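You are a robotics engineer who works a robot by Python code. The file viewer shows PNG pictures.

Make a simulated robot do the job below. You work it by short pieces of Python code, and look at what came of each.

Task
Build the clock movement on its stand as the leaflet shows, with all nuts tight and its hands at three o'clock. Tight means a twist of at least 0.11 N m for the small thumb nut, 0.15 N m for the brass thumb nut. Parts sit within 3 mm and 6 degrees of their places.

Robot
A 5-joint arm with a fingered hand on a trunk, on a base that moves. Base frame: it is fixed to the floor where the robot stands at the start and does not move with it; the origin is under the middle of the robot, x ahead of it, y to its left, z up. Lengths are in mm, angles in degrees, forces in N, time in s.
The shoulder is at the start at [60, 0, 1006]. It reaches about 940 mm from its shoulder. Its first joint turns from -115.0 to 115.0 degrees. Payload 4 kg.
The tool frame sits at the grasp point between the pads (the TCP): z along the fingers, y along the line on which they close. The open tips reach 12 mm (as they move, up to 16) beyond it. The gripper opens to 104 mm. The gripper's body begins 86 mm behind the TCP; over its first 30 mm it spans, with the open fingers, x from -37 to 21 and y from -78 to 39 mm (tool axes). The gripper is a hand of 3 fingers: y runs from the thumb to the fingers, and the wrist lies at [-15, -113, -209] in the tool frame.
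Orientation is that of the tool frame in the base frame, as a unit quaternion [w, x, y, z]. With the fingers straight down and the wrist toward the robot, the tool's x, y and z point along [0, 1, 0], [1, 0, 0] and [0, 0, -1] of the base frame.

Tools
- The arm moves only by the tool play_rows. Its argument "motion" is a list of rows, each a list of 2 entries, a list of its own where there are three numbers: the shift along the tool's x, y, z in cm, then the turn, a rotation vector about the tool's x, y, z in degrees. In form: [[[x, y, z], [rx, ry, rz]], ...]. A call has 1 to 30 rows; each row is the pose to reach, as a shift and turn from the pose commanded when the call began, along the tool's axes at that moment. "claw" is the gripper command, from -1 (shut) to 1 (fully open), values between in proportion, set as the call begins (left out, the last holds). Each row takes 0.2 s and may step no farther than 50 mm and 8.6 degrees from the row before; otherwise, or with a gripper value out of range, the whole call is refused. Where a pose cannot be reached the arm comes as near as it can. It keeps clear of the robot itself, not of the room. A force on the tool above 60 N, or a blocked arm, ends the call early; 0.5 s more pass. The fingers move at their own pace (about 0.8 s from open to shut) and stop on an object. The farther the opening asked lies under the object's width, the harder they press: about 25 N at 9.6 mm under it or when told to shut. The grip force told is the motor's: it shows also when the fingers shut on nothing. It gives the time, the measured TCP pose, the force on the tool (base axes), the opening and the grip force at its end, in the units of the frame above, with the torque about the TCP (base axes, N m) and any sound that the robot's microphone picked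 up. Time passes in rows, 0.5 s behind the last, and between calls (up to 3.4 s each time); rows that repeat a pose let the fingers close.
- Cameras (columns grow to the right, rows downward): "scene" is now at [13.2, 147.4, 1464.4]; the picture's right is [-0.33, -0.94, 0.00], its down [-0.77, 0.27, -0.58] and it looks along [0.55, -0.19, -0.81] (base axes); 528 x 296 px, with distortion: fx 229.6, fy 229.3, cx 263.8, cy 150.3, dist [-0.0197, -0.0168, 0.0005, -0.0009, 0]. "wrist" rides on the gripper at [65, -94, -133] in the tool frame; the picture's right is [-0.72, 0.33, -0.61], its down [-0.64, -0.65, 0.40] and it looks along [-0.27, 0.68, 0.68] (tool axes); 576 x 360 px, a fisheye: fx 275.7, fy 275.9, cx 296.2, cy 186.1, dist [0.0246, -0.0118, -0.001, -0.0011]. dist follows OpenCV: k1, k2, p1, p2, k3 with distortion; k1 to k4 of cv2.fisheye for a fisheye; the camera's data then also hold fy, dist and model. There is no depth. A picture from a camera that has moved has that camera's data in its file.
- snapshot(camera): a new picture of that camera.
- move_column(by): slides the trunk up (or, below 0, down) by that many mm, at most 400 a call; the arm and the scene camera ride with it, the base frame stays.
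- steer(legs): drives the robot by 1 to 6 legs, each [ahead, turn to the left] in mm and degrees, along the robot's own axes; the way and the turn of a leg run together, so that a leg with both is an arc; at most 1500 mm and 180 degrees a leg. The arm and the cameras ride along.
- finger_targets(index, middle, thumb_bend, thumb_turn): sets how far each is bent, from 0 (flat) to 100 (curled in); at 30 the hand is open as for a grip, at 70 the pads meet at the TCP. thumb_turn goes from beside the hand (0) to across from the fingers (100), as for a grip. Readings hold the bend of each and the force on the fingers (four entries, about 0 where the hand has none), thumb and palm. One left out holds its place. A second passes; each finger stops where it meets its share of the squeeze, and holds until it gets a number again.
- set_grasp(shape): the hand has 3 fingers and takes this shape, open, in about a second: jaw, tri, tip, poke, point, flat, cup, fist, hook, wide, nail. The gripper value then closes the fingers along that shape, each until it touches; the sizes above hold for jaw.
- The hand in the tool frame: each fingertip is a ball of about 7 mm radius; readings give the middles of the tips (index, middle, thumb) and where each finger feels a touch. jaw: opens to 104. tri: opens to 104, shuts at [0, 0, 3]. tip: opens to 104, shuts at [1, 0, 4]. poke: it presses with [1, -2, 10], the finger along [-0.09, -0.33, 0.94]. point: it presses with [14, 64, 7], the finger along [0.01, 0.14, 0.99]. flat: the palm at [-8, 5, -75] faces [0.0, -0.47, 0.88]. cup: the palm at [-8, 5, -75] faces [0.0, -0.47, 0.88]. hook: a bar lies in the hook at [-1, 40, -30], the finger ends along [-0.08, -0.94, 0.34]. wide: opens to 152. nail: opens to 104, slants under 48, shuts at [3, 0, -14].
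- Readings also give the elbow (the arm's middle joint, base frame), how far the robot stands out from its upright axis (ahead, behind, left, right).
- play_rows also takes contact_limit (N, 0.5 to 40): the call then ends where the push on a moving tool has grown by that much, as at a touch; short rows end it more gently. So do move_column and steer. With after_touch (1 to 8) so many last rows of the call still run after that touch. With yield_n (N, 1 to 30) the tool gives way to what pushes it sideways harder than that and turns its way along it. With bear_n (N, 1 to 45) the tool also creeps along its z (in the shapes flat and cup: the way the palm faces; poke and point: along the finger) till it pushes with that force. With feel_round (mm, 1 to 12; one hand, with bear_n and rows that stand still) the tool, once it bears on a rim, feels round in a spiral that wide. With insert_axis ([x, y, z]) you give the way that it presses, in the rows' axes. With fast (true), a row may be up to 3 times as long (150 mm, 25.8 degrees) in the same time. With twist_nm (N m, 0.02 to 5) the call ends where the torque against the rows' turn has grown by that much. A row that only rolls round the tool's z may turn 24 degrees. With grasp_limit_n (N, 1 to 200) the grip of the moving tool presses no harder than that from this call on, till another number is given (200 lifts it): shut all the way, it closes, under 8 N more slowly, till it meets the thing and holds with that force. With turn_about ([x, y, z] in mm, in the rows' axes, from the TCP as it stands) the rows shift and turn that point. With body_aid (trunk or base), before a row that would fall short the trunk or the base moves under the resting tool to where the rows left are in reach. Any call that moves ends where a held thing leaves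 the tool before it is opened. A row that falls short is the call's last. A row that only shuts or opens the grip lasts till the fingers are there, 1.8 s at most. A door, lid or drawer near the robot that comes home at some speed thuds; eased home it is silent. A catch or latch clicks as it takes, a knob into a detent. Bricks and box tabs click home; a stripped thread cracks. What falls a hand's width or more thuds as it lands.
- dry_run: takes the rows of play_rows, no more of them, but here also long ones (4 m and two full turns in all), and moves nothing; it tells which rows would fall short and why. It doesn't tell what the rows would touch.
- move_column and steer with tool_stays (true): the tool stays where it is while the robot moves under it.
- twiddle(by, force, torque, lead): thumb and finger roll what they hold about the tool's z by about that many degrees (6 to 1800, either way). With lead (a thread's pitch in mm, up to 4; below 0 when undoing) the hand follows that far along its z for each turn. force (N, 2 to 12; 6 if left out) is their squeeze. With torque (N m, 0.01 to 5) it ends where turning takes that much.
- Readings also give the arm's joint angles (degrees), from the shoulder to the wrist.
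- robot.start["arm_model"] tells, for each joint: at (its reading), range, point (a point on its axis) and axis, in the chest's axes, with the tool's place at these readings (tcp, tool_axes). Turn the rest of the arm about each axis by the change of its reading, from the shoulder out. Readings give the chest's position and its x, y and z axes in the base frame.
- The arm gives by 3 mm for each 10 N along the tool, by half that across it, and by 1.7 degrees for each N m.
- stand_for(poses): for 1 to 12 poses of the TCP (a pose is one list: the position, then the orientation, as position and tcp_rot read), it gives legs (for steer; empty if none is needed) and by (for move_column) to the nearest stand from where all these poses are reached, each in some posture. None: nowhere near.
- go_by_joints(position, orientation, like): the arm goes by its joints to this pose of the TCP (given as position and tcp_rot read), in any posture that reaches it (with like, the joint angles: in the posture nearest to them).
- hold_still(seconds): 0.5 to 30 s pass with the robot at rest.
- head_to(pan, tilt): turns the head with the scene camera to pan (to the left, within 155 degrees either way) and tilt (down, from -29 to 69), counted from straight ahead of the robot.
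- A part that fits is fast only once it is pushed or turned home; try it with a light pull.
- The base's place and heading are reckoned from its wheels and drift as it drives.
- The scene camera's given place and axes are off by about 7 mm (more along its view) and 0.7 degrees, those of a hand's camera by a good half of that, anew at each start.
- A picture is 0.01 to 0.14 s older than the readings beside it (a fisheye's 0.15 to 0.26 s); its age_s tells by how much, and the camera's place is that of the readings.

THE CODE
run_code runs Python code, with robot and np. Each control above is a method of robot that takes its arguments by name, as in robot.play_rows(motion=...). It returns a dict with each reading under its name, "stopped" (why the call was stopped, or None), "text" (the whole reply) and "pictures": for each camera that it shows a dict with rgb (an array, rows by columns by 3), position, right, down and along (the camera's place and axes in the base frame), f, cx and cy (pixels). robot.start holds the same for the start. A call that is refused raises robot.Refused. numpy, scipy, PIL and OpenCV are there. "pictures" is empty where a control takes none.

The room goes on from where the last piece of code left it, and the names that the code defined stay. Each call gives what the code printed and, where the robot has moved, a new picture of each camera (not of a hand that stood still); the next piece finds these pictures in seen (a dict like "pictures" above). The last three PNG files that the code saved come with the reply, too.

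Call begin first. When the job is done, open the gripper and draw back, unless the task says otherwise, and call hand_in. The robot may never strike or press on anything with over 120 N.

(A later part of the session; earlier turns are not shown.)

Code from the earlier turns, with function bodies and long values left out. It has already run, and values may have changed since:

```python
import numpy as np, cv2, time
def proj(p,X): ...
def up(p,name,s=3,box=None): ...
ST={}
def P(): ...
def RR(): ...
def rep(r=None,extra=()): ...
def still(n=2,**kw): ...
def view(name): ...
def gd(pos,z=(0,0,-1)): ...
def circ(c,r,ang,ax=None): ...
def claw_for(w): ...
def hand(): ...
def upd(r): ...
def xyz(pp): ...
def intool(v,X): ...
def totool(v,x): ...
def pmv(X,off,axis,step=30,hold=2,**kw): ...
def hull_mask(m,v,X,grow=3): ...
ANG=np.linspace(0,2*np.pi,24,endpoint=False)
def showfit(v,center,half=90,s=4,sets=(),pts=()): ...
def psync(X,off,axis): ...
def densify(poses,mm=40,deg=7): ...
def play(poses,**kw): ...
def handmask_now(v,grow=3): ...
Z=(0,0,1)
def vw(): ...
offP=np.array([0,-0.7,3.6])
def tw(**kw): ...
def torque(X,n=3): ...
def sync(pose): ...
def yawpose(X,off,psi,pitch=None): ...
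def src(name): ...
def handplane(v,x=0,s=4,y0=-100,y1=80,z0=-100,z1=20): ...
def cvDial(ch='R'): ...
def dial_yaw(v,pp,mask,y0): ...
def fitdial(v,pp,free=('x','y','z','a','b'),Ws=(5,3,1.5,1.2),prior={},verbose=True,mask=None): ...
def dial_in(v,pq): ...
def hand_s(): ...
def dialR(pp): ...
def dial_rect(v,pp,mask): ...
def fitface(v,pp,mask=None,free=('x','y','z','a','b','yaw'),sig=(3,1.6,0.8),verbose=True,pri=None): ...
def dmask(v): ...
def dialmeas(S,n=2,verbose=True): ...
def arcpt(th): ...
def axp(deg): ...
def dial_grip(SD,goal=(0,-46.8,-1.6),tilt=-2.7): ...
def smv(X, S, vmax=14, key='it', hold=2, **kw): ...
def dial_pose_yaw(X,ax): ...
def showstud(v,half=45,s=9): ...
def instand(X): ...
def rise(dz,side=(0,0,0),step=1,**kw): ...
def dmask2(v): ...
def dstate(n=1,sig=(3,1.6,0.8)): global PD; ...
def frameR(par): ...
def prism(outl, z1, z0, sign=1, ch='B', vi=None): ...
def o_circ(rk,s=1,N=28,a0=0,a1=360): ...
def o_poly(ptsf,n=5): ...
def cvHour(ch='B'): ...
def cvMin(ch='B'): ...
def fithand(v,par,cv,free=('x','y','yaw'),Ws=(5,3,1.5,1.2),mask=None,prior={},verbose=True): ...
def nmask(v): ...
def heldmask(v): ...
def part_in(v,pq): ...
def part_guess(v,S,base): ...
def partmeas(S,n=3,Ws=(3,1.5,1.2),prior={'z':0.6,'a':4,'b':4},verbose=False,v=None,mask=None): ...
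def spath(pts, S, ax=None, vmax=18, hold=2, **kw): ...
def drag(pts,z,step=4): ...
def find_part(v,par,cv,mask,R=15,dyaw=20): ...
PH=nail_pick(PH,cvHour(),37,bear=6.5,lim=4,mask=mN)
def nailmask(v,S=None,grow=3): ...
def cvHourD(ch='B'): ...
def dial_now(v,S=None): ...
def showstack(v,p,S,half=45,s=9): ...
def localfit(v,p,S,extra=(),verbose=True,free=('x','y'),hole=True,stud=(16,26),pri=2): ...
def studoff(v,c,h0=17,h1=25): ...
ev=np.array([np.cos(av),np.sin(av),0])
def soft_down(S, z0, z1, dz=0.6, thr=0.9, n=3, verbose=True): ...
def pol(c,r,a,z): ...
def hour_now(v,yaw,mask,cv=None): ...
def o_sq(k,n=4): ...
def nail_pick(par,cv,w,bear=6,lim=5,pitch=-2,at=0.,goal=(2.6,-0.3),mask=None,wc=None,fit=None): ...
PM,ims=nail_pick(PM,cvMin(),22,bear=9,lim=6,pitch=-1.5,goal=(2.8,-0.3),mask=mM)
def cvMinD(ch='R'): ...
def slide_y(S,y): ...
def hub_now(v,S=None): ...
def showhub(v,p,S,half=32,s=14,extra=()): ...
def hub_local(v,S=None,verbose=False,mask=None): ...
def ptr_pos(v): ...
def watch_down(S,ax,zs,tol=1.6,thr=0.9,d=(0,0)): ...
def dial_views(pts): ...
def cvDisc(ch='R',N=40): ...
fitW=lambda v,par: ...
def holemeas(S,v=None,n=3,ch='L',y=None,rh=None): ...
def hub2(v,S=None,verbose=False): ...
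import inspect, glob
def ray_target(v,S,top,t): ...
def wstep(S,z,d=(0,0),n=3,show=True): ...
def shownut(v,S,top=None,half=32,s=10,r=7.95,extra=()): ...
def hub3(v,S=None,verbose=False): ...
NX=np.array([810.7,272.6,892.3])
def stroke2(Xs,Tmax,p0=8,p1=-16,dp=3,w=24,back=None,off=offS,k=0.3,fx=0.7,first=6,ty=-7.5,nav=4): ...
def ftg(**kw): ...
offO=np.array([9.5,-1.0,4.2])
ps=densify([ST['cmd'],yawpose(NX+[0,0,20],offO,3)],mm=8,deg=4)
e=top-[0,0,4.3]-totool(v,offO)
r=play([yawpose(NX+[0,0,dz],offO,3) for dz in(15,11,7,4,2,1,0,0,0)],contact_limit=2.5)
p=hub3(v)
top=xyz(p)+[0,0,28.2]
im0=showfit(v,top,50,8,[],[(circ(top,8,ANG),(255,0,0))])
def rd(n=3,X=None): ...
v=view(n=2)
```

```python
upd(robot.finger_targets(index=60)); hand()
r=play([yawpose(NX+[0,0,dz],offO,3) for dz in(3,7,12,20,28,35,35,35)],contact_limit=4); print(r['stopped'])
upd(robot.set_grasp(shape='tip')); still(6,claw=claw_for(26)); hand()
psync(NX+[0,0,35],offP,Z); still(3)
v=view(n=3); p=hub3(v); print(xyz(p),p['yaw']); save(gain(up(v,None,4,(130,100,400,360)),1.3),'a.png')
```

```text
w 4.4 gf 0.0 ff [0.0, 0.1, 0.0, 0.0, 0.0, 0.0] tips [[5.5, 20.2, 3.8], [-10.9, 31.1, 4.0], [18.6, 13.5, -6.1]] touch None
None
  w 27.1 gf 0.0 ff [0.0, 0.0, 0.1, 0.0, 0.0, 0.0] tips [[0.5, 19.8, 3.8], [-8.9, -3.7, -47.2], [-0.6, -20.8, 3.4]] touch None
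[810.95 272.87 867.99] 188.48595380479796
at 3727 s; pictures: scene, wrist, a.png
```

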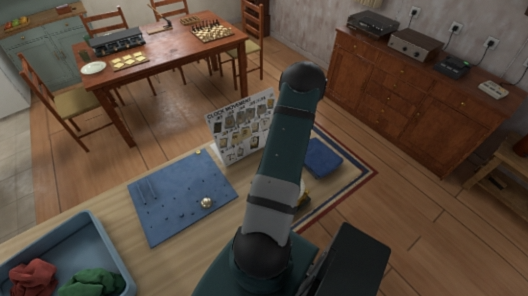

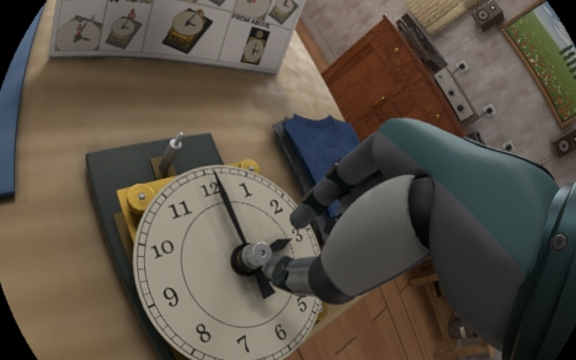

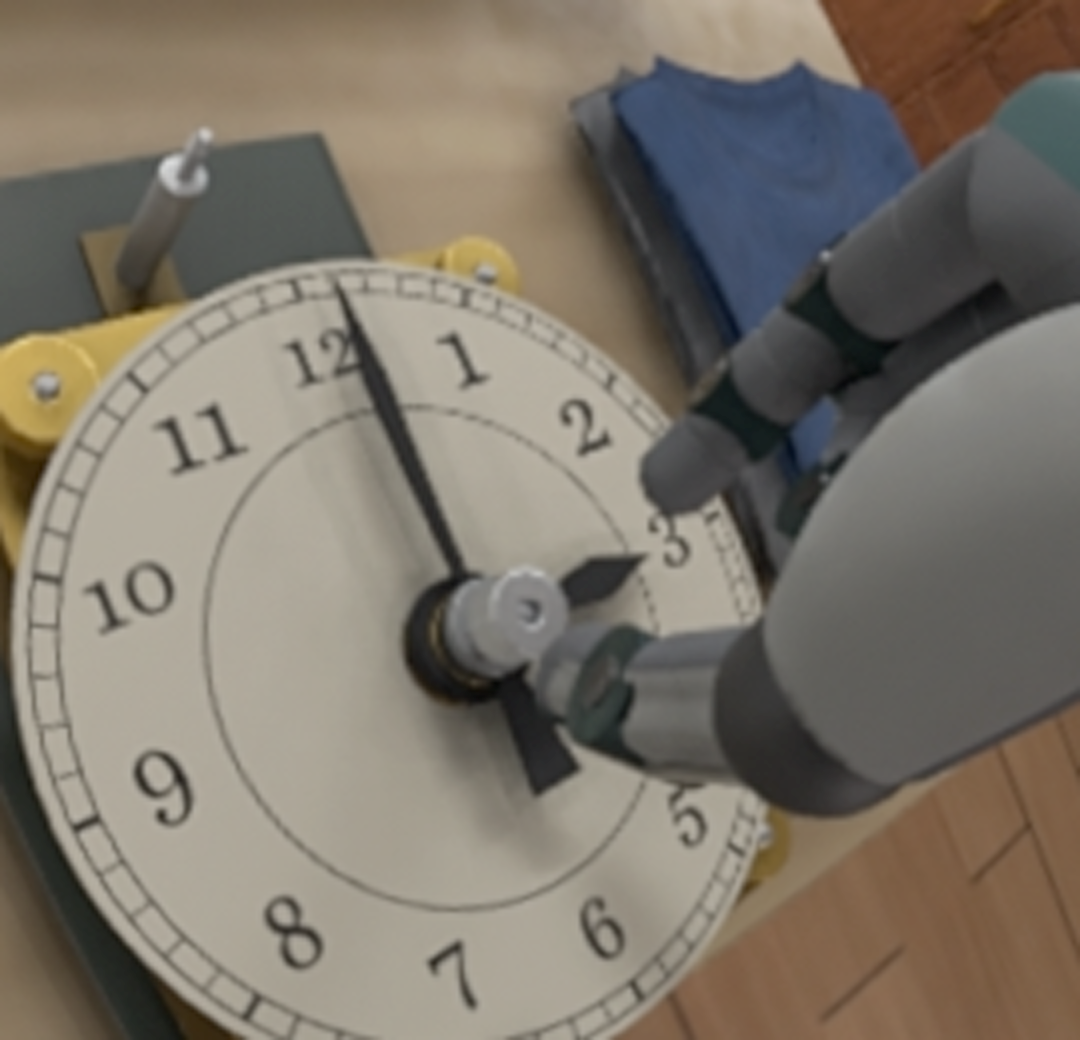

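```python
def rd(n=3,X=None):
    X=NX if X is None else X
    T,F=torque(X,n); t=np.array(ST['fingertips']); Ft=ST['cmd'][1].T@F
    print('   Tz %.3f'%T[2],'Ft',Ft.round(1),'ff',[ST['finger forces'][i] for i in (0,1,4)],'gf',ST['grip_force'],'tips',t.ravel().tolist(),'touch',ST.get('touch')); return T[2],Ft,t
upd(robot.set_grasp(shape='tri')); still(9,claw=claw_for(24)); hand()
offM=np.array([-4.9,0.0,3.6])
ps=densify([ST['cmd'],yawpose(NX+[0,0,20],offM,6)],mm=8,deg=4); play(ps); sync(ps[-1]); still(3)
r=play([yawpose(NX+[0,0,dz],offM,6) for dz in(15,11,7,4,2,1,0,0,0)],contact_limit=2.5); print(r['stopped']); hand()
v=view(n=3); p=hub3(v); top=xyz(p)+[0,0,28.2]; print('nut in tool',intool(v,top-[0,0,4.3]))
still(8,claw=-1,grasp_limit_n=10); T,Ft,t=rd(4)
if np.linalg.norm(Ft)<7:
    still(5,claw=-1,grasp_limit_n=16); T,Ft,t=rd(4)
v=view(n=2); save(showfit(v,top,50,8,[],[]),'a.png')
```

```text
w 24.8 gf 0.0 ff [0.1, 0.0, 0.0, 0.1, 0.1, 0.0] tips [[8.8, 19.7, 3.7], [-8.7, 19.2, 4.6], [0.0, -20.3, 3.0]] touch None
None
  w 24.9 gf 0.0 ff [0.0, 0.1, 0.0, 0.0, 0.0, 0.0] tips [[8.8, 19.7, 3.7], [-8.7, 19.2, 4.6], [0.0, -20.3, 3.0]] touch None
nut in tool [-4.82  0.35  3.41]
   Tz 0.026 Ft [ 2.7  1.3 -0.3] ff [0.5, 6.7, 7.0] gf 10.1 tips [8.7, 1.0, 1.6, -8.3, 12.8, 3.9, 1.7, -6.0, 1.0] touch [[2.4, 1.1, 3.1], [-8.0, 6.3, 4.0], [0.5, -3.8, 1.4]]
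   Tz 0.014 Ft [ 3.6  1.  -0.4] ff [1.4, 11.3, 12.6] gf 15.7 tips [6.7, -2.1, 0.9, -8.3, 12.8, 3.9, 1.2, -5.0, 0.4] touch [[1.6, -1.9, 1.4], [-8.1, 6.5, 3.4], [-0.6, -3.7, 3.2]]
at 3744 s; pictures: scene, wrist, a.png
```

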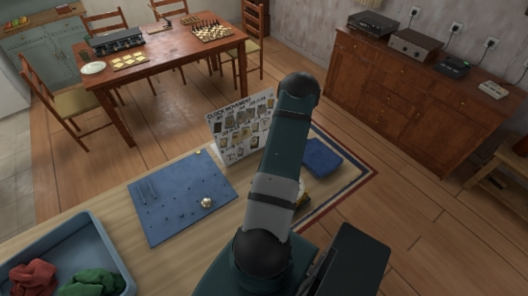

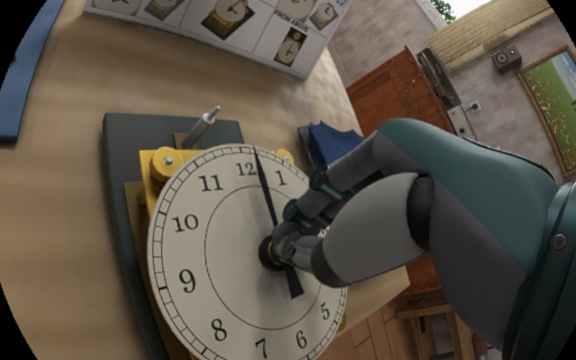

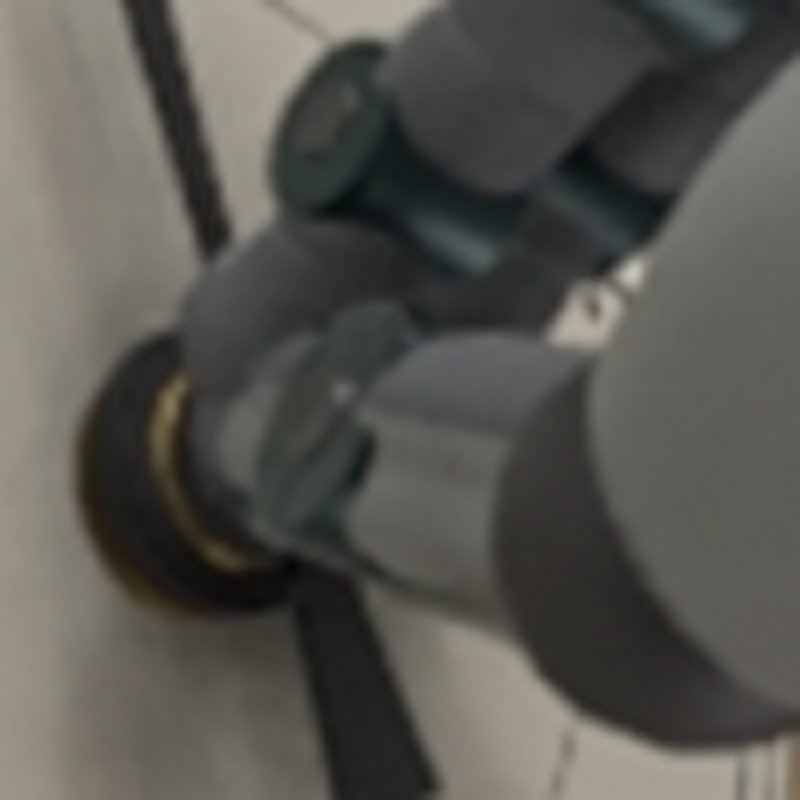

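```python
still(4,claw=claw_for(26),grasp_limit_n=200); hand()
r=play([yawpose(NX+[0,0,dz],offM,6) for dz in(3,7,12,20,28,35,35)],contact_limit=4); print(r['stopped'])
upd(robot.set_grasp(shape='tip')); still(6,claw=claw_for(22))
offW=np.array([0.0,-0.7,3.6]); NW=NX+[0,0,0.5]
psync(NW+[0,0,20],offW,Z); pmv(NW,offW,Z,step=4,hold=3,contact_limit=2.5); hand()
v=view(n=3); p=hub3(v); top=xyz(p)+[0,0,28.2]; it=intool(v,top-[0,0,3.8]); print('nut in tool',it)
im0=showfit(v,top,36,11,[],[(circ(top,8,ANG),(255,0,0))])
r=tw(by=120,force=10); hand()
v=view(n=3); p=hub3(v); top=xyz(p)+[0,0,28.2]; print('nut in tool',intool(v,top-[0,0,3.8]))
save(np.hstack([im0,showfit(v,top,36,11,[],[(circ(top,8,ANG),(255,0,0))])]),'a.png')
```

```text
w 25.9 gf 0.0 ff [0.0, 0.1, 0.1, 0.0, 0.1, 0.1] tips [[8.7, 20.7, 4.4], [-8.9, 19.6, 3.5], [-0.7, -21.1, 3.4]] touch None
None
  w 21.1 gf 0.0 ff [0.1, 0.1, 0.0, 0.0, 0.0, 0.1] tips [[1.3, 18.4, 4.5], [-9.8, -2.6, -47.0], [-0.2, -19.4, 3.0]] touch None
nut in tool [ 0.29 -0.79  2.59]
{'stopped': None, 'clock': 3767.2, 'position': [810.2, 273.8, 895.3], 'mean force': [0.72, 0.4, 0.28], 'moment': [-0.02, 0.05, -0.02], 'fingers rolled': 118.0, 'strokes': 5}
  w 14.8 gf 0.2 ff [0.0, 0.0, 0.1, 0.1, 0.0, 0.1] tips [[6.2, 14.8, 4.5], [-9.2, -3.0, -49.5], [-6.1, -17.2, 2.2]] touch None
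nut in tool [ 0.08 -0.67  2.81]
at 3767 s; pictures: scene, wrist, a.png
```

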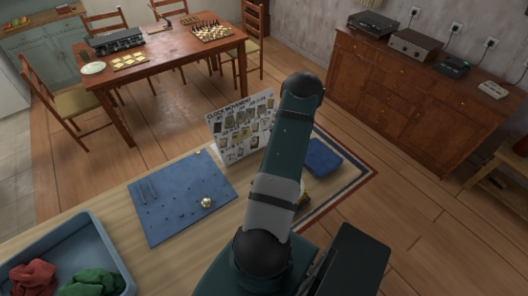

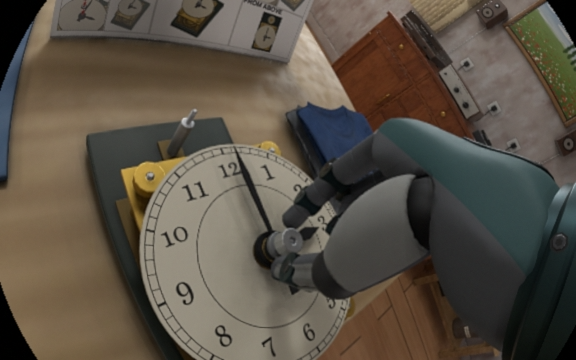

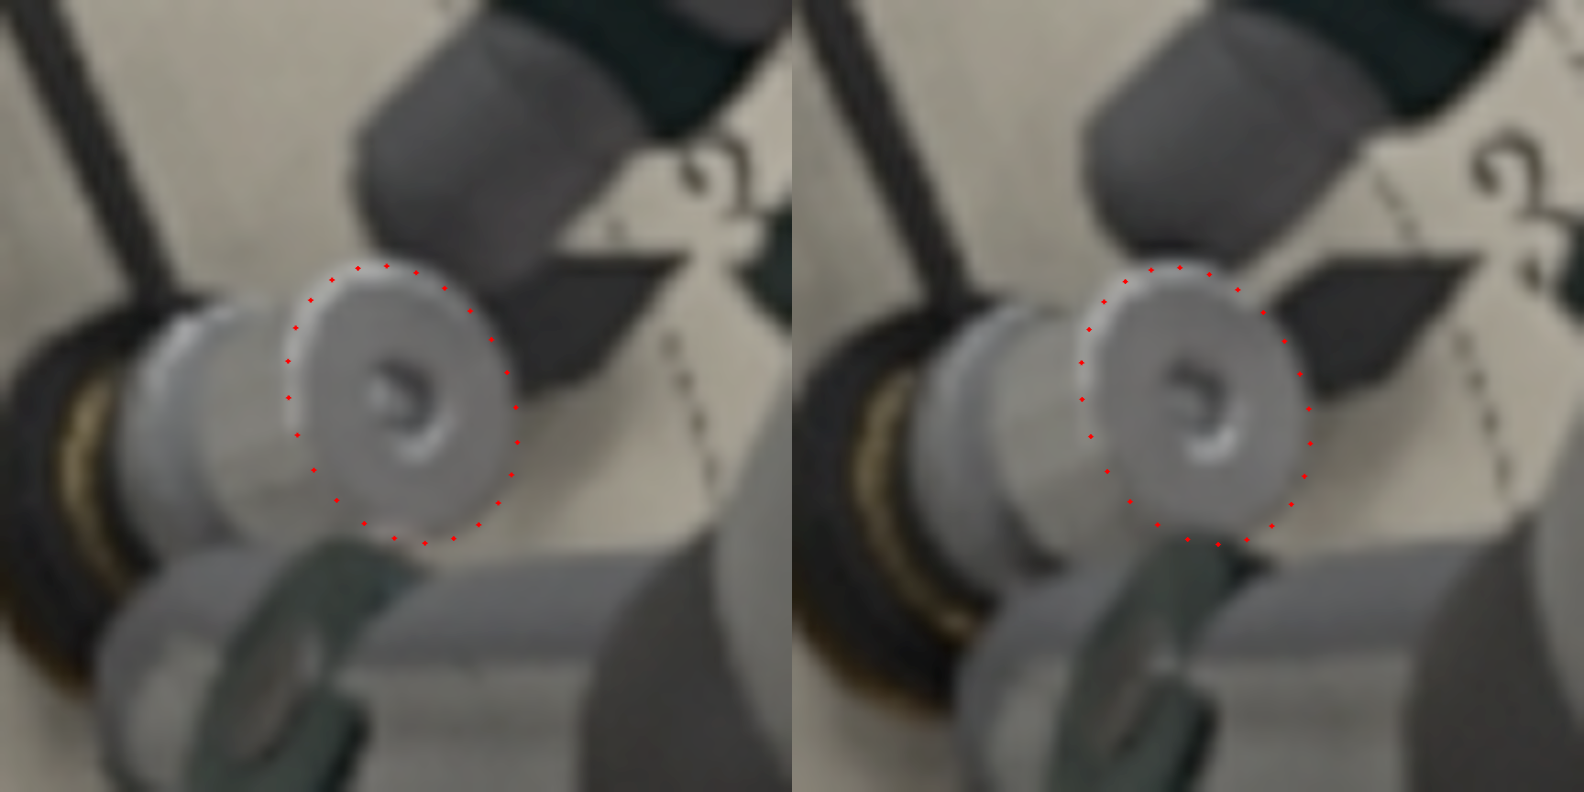

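```python
def nutpic(n=5):
    still(4,claw=claw_for(26)); v=view(n=n); u,w=proj(v,np.r_[NX[:2],893.])[0]; return v,gain(up(v,None,16,(266,224,310,262)),1.5)
va,ia=nutpic(); r=tw(by=100,force=12); hand(); vb,ib=nutpic()
save(np.hstack([ia,ib]),'a.png'); print(r['text'][-200:])
```

```text
{'stopped': 'it turns too hard, or the strokes slip, at about 0.17 N m', 'clock': 3775.6, 'position': [810.3, 273.7, 895.3], 'mean force': [-0.21, -0.87, 0.08], 'moment': [-0.02, -0.02, 0.02], 'fingers rolled': 56.0, 'strokes': 2}
  w 19.2 gf 0.0 ff [0.0, 0.0, 0.1, 0.0, 0.1, 0.0] tips [[1.6, 16.0, 4.1], [-8.2, -3.6, -51.2], [0.8, -16.5, 3.1]] touch None
39, -0.3827, 0.0001], [0.3827, -0.9239, 0.0001], [0.0001, 0.0001, 1.0]]
head pan, tilt: [-54.9, 50.1]
fingers rolled: 56.0
strokes: 2
stopped: it turns too hard, or the strokes slip, at about 0.17 N m
at 3777 s; pictures: scene, wrist, a.png
```

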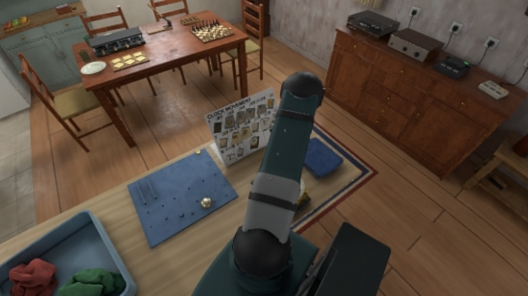

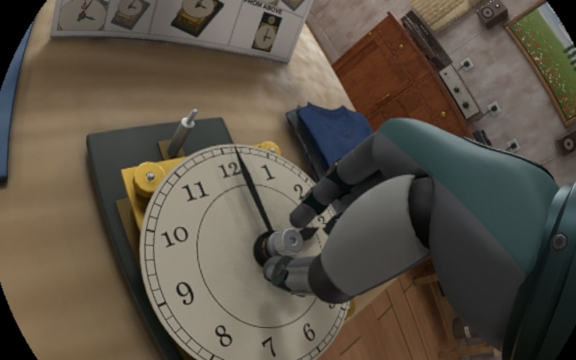

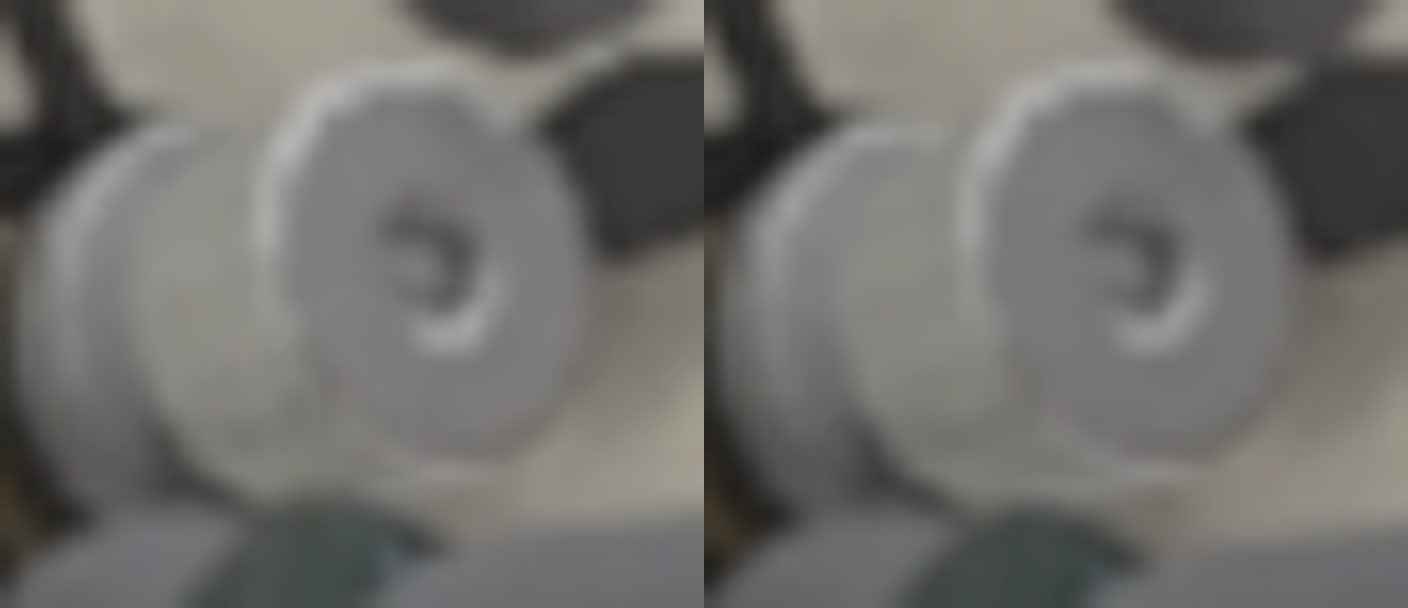

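```python
for f in (12,12,8,12):
    r=upd(robot.twiddle(by=60,force=f)); print(f,r['stopped'],r['fingers rolled'],r['strokes'],r['position'],r['moment'],ST['fingertips'])
vb,ib=nutpic(); save(np.hstack([ia,ib]),'a.png')
```

```text
12 it turns too hard, or the strokes slip, at about 0.13 N m 37.0 2 [810.0, 273.5, 895.4] [0.02, 0.02, -0.01] [[2.6, 17.6, 3.8], [-8.9, -3.1, -51.0], [-1.7, -17.0, 2.8]]
12 it turns too hard, or the strokes slip, at about 0.12 N m 34.0 2 [810.0, 273.5, 895.4] [-0.01, 0.05, 0.0] [[2.2, 16.0, 4.1], [-7.4, -3.3, -51.9], [-1.7, -17.0, 2.8]]
8 it turns too hard, or the strokes slip, at about 0.13 N m 37.0 2 [810.0, 273.5, 895.4] [-0.03, 0.01, -0.01] [[4.3, 16.3, 3.9], [-9.6, -3.7, -51.2], [-4.0, -16.7, 3.3]]
12 it turns too hard, or the strokes slip, at about 0.12 N m 40.0 2 [810.0, 273.5, 895.4] [0.02, -0.01, 0.02] [[2.7, 15.7, 4.3], [-9.5, -3.1, -50.3], [-3.3, -17.5, 3.5]]
at 3807 s; pictures: scene, wrist, a.png
```

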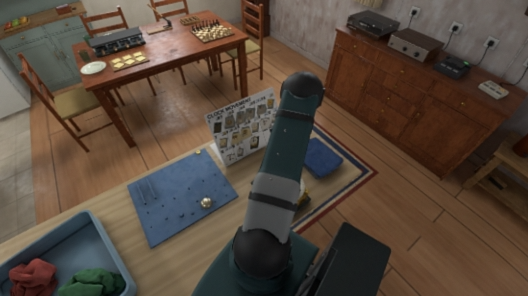

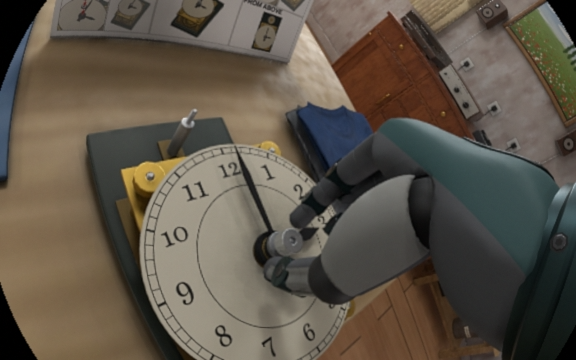

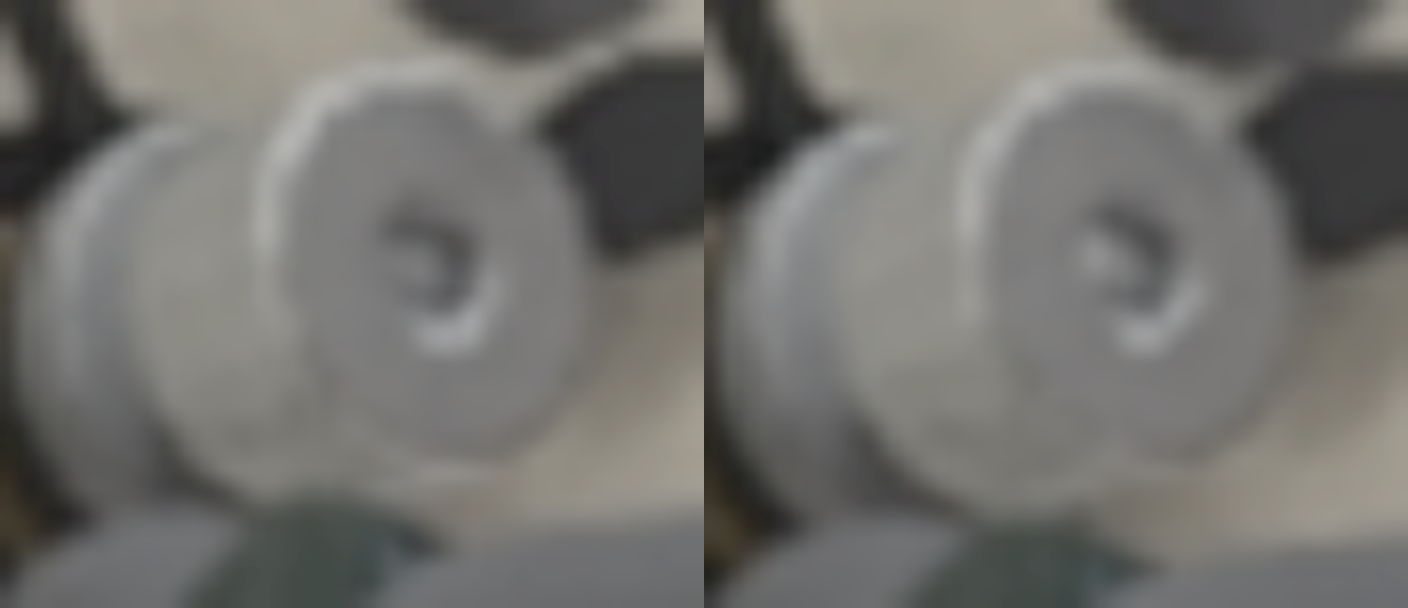

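```python
def stroke3(Xs,Tmax,lim,off,p0=10,p1=-17,dp=3,w=24,k=0.25,nav=3,first=5,pre=True,fx=0.0):
    Xs=np.array(Xs,float); X=Xs.copy(); hist=[0.]
    if pre:
        still(2,claw=claw_for(w)); ps=densify([ST['cmd'],yawpose(Xs+[0,0,1],off,p0)],mm=5,deg=5)+[yawpose(Xs,off,p0)]*3; r=play(ps,contact_limit=4)
        if r['stopped']: rep(); return None
    still(7,claw=-1,grasp_limit_n=lim); T,Ft,t=rd(2,Xs)
    psi=p0; step=first
    while psi-step>=p1:
        ex=ST['cmd'][1][:,0].copy(); ex[2]=0; X[:]=Xs+ex*np.clip((X-Xs)@ex+np.clip(k*(Ft[0]-fx),-.8,.8),-2.5,2.5)
        ps=[yawpose(X,off,p) for p in np.linspace(psi,psi-step,int(np.ceil(step/3))+1)[1:]]; psi-=step; step=dp
        r=play(ps+ps[-1:],contact_limit=6); print(' psi',psi,end=''); T,Ft,t=rd(nav,Xs); hist.append(T)
        if r['stopped'] or np.linalg.norm(Ft)>8 or t[0,1]-t[2,1]<15 or T>Tmax: break
    still(3,claw=claw_for(w)); return max(hist),psi
def rd(n=3,X=None):
    X=NX if X is None else X
    T,F=torque(X,n); t=np.array(ST['fingertips']); Ft=ST['cmd'][1].T@F
    print('   Tz %.3f'%T[2],'Ft',Ft.round(1),'ff',[ST['finger forces'][i] for i in (0,1,4)],'gf',ST['grip_force'],'tips',(t[[0,2]] if ST['shape']=='tip' else t).ravel().tolist()); return T[2],Ft,t
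ST['cmd']=(P(),RR()); gd(P()+[0,0,1]); psync(NW+[0,0,1],offW,Z)
res=stroke3(NX+[0,0,0.8],0.14,13,offW); print(res)
v=view(n=3); save(gain(up(v,None,4,(130,100,400,360)),1.3),'a.png')
```

```text
Tz 0.031 Ft [ 1.6  0.5 -0.5] ff [11.9, 0.0, 11.3] gf 13.1 tips [0.4, 11.0, 2.3, -0.2, -13.2, 2.6]
 psi 5   Tz 0.045 Ft [ 1.2 -0.3 -0.1] ff [12.1, 0.1, 11.7] gf 12.6 tips [0.4, 11.0, 2.3, 0.3, -13.2, 2.2]
 psi 2   Tz 0.075 Ft [ 1.1  1.  -0.1] ff [11.9, 0.1, 11.2] gf 13.4 tips [1.0, 11.2, 4.5, 0.2, -12.9, 3.3]
 psi -1   Tz 0.086 Ft [-0.1  0.8  0.1] ff [12.8, 0.0, 11.3] gf 12.9 tips [1.1, 12.0, 3.4, 1.0, -11.9, 2.5]
 psi -4   Tz 0.105 Ft [1.6 2.  0.1] ff [14.0, 0.0, 10.8] gf 12.8 tips [1.1, 12.0, 3.4, 1.0, -11.9, 2.5]
 psi -7   Tz 0.111 Ft [1.  1.8 0.1] ff [13.6, 0.0, 10.9] gf 13.0 tips [1.1, 12.0, 3.4, 0.1, -12.7, 2.4]
 psi -10   Tz 0.124 Ft [ 0.9  1.9 -0.2] ff [14.1, 0.0, 10.7] gf 12.7 tips [1.1, 12.0, 3.4, 0.1, -12.7, 2.4]
 psi -13   Tz 0.088 Ft [0.6 1.8 0.1] ff [13.7, 0.0, 10.2] gf 13.1 tips [1.1, 12.0, 3.4, 0.3, -12.8, 3.2]
 psi -16   Tz 0.043 Ft [ 0.  -0.1  0.2] ff [11.6, 0.1, 10.3] gf 12.9 tips [1.1, 12.0, 3.4, 2.3, -13.4, 2.7]
(np.float64(0.12400233333333327), -16)
at 3834 s; pictures: scene, wrist, a.png
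```

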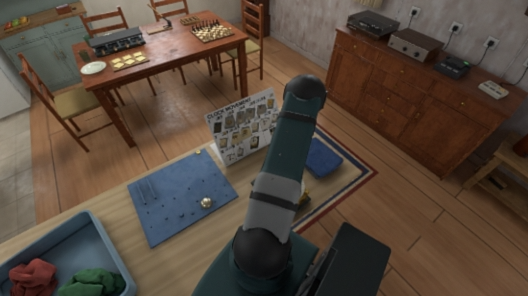

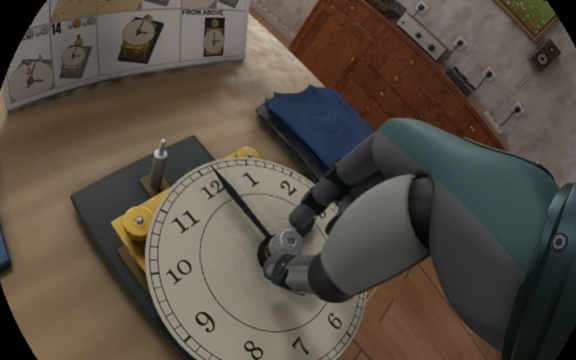

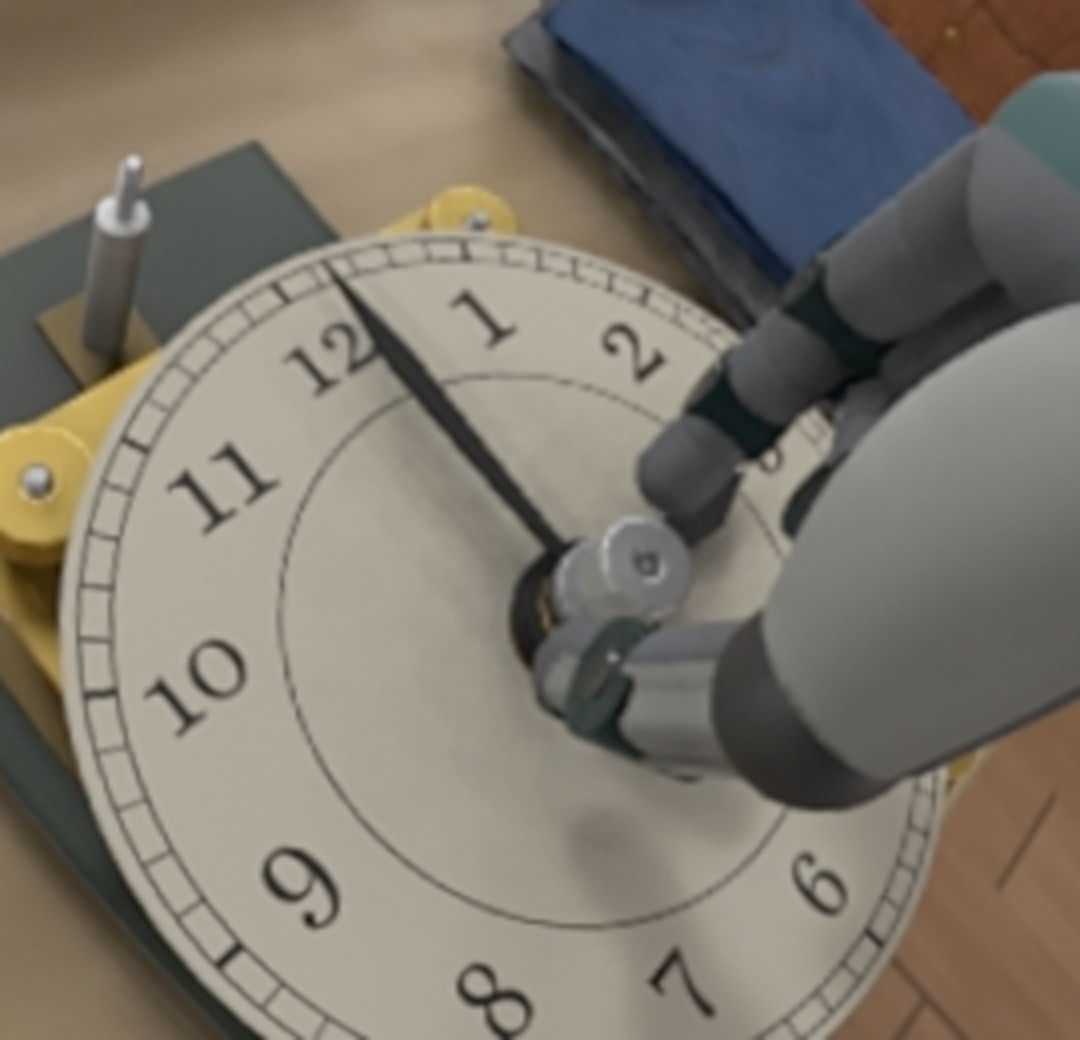

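```python
src('upd')
res=stroke3(NX+[0,0,0.8],0.145,17,offW,p0=12,p1=-13,nav=4); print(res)
v=view(n=3); save(gain(up(v,None,4,(130,100,400,360)),1.3),'a.png')
```

```text
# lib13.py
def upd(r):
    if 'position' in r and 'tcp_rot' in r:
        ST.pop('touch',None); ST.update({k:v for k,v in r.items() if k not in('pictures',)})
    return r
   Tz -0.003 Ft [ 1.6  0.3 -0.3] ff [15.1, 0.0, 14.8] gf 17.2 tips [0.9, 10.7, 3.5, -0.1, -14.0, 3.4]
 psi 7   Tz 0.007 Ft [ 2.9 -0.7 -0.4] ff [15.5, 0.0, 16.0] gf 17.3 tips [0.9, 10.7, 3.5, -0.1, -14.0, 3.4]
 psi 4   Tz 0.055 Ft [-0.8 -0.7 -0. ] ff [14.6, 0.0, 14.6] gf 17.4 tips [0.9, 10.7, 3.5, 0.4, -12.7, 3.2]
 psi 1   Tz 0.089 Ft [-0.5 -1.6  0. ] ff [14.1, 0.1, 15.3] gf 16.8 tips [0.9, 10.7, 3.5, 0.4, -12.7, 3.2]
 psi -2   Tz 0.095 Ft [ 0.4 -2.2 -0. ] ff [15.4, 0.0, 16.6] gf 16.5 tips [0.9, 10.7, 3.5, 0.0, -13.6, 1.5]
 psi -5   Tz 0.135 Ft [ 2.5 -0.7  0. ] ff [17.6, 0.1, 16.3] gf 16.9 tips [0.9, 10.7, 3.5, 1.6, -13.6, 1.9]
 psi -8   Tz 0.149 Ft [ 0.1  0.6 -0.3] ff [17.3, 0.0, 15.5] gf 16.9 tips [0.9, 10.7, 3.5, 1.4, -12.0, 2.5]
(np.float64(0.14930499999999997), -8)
at 3858 s; pictures: scene, wrist, a.png
```

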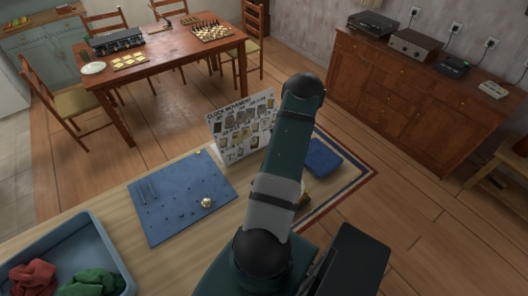

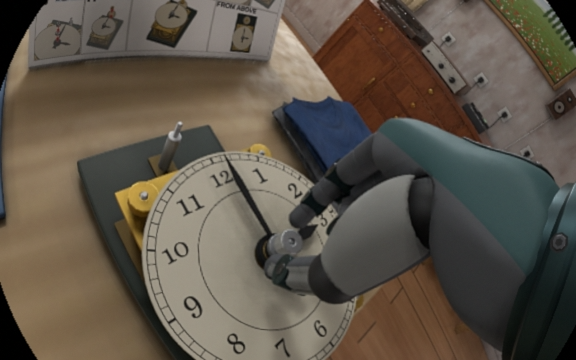

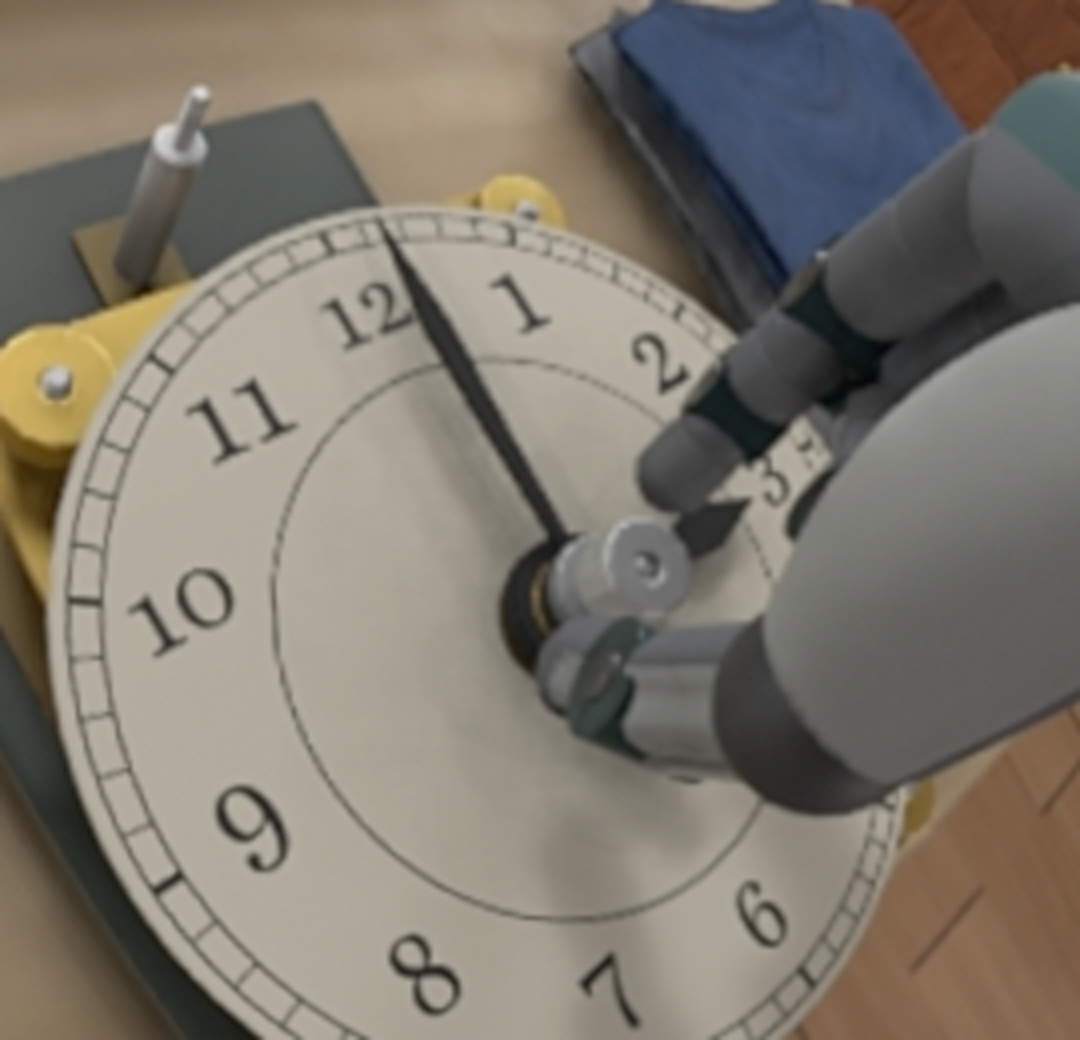

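```python
print([ (k,ST[k]) for k in ST if 'sound' in k.lower() or 'hear' in k.lower()])
r=play([yawpose(NX+[0,0,dz],offW,-8+min(8,max(0,dz-12)/3)) for dz in(3,7,12,20,28,36,45,45)],contact_limit=4); print(r['stopped'])
still(3,claw=claw_for(40),grasp_limit_n=200)
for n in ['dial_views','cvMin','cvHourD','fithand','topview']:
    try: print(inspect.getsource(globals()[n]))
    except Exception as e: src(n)
print({k:round(float(x),2) for k,x in PH.items()}); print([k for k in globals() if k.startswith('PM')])
```

```text
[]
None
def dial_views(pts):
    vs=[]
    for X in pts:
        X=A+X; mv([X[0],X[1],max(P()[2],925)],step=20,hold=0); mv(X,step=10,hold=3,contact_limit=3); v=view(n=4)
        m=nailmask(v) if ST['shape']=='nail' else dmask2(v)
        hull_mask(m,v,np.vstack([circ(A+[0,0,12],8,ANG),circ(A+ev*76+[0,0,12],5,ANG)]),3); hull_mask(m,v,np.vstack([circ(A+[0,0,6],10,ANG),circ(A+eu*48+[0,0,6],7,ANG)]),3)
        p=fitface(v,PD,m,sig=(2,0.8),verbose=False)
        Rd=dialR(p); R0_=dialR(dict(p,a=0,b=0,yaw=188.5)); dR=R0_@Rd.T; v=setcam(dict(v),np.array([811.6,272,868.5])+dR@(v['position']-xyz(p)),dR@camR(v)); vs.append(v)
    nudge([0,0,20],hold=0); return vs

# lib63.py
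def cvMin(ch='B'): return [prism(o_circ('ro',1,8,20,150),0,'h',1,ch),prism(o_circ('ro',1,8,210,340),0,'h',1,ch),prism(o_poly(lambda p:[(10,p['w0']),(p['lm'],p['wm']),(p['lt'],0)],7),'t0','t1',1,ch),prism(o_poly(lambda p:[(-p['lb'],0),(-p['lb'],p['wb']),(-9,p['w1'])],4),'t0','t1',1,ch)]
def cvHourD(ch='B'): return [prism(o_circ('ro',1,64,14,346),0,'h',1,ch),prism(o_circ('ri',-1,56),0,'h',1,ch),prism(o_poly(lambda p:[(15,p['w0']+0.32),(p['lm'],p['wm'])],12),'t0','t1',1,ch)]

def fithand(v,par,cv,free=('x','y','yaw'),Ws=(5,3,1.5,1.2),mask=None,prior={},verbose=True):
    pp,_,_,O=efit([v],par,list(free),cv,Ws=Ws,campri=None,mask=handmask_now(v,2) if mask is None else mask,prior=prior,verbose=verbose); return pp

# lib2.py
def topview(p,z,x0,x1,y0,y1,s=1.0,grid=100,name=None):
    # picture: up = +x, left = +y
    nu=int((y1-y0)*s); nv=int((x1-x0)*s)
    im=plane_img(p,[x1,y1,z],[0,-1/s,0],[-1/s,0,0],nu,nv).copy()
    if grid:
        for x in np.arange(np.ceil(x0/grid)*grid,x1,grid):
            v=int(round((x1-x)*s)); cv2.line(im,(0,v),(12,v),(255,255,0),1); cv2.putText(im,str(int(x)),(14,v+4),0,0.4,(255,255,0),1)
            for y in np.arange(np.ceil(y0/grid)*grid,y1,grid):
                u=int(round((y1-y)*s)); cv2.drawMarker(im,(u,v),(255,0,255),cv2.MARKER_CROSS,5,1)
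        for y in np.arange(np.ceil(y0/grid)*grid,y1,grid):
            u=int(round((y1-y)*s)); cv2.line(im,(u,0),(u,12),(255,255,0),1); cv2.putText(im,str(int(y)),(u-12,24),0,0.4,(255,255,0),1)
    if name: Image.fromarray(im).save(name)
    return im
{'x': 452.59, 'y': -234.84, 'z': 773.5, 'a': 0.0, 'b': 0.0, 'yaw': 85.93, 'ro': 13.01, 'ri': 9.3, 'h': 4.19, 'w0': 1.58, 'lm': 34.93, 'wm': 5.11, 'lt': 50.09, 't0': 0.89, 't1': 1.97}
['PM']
at 3862 s; pictures: scene, wrist
```

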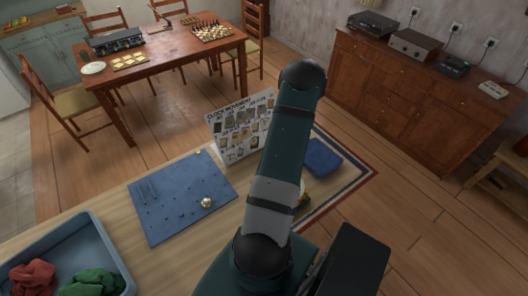

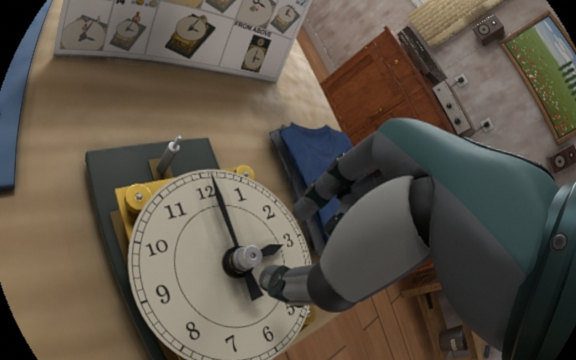

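```python
def hands_now(v,show=True):
    p=hub3(v); c=xyz(p); m=handmask_now(v,2); hull_mask(m,v,np.vstack([circ(c+[0,0,14],10,ANG),circ(c+[0,0,29],9,ANG)]),2)
    ph=dict(PH,x=c[0],y=c[1],z=c[2]+5.3,a=0,b=0,yaw=p['yaw']-90)
    ph=fithand(v,ph,cvHourD()[2:],free=('yaw',),mask=m,Ws=(4,2.5,1.5,1.2),verbose=False)
    pm=dict(PM,x=c[0],y=c[1],z=c[2]+13.2,a=0,b=0,yaw=p['yaw'])
    pm=fithand(v,pm,cvMin()[2:],free=('yaw',),mask=m,Ws=(4,2.5,1.5,1.2),verbose=False)
    print('dial',c,round(p['yaw'],2),'hour off',round(ph['yaw']-p['yaw']+90,2),'minute off',round(pm['yaw']-p['yaw'],2))
    return showfit(v,c+ev*20,95,6,[(ph,cvHourD(),(255,0,0)),(pm,cvMin()[2:],(0,255,0))],[])
v=view(n=4); save(hands_now(v),'a.png')
```

```text
Traceback (most recent call last):
  File "code457", line 9, in <module>
    v=view(n=4); save(hands_now(v),'a.png')
                      ~~~~~~~~~^^^
  File "code457", line 4, in hands_now
    ph=fithand(v,ph,cvHourD()[2:],free=('yaw',),mask=m,Ws=(4,2.5,1.5,1.2),verbose=False)
  File "code371", line 4, in fithand
    pp,_,_,O=efit([v],par,list(free),cv,Ws=Ws,campri=None,mask=handmask_now(v,2) if mask is None else mask,prior=prior,verbose=verbose); return pp
             ~~~~^^^^^^^^^^^^^^^^^^^^^^^^^^^^^^^^^^^^^^^^^^^^^^^^^^^^^^^^^^^^^^^^^^^^^^^^^^^^^^^^^^^^^^^^^^^^^^^^^^^^^^^^^^^^^^^^^^^^^^
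ValueError: need at least one array to concatenate
at 3862 s; pictures: none, as the robot has not moved
```

```python
p=hub3(v); c=xyz(p); m=handmask_now(v,2)
ph=dict(PH,x=c[0],y=c[1],z=c[2]+5.3,a=0,b=0,yaw=p['yaw']-90); pm=dict(PM,x=c[0],y=c[1],z=c[2]+13.2,a=0,b=0,yaw=p['yaw'])
print(PM)
w=dict(v); w['rgb']=(v['rgb']*(0.75+0.25*(m[...,None]>0))).astype(np.uint8)
save(showfit(w,c+ev*20,95,7,[(ph,cvHourD(),(255,0,0)),(pm,cvMin(),(0,255,0))],[]),'a.png')
```

```text
{'x': 683.646701368675, 'y': -204.55500337524376, 'z': 773.2, 'a': 0, 'b': 0, 'yaw': 260.474866339791, 'ro': 9.05, 'h': 4.0, 'w0': 1.25, 'lm': 53.36614475909129, 'wm': 2.75, 'lt': 76.2328579732957, 'lb': 32.30350999626579, 'wb': 6.1, 'w1': 3.1, 't0': 0.8893672752045673, 't1': 1.8492617604485586, 'sq': 2.8}
at 3862 s; pictures: a.png
```

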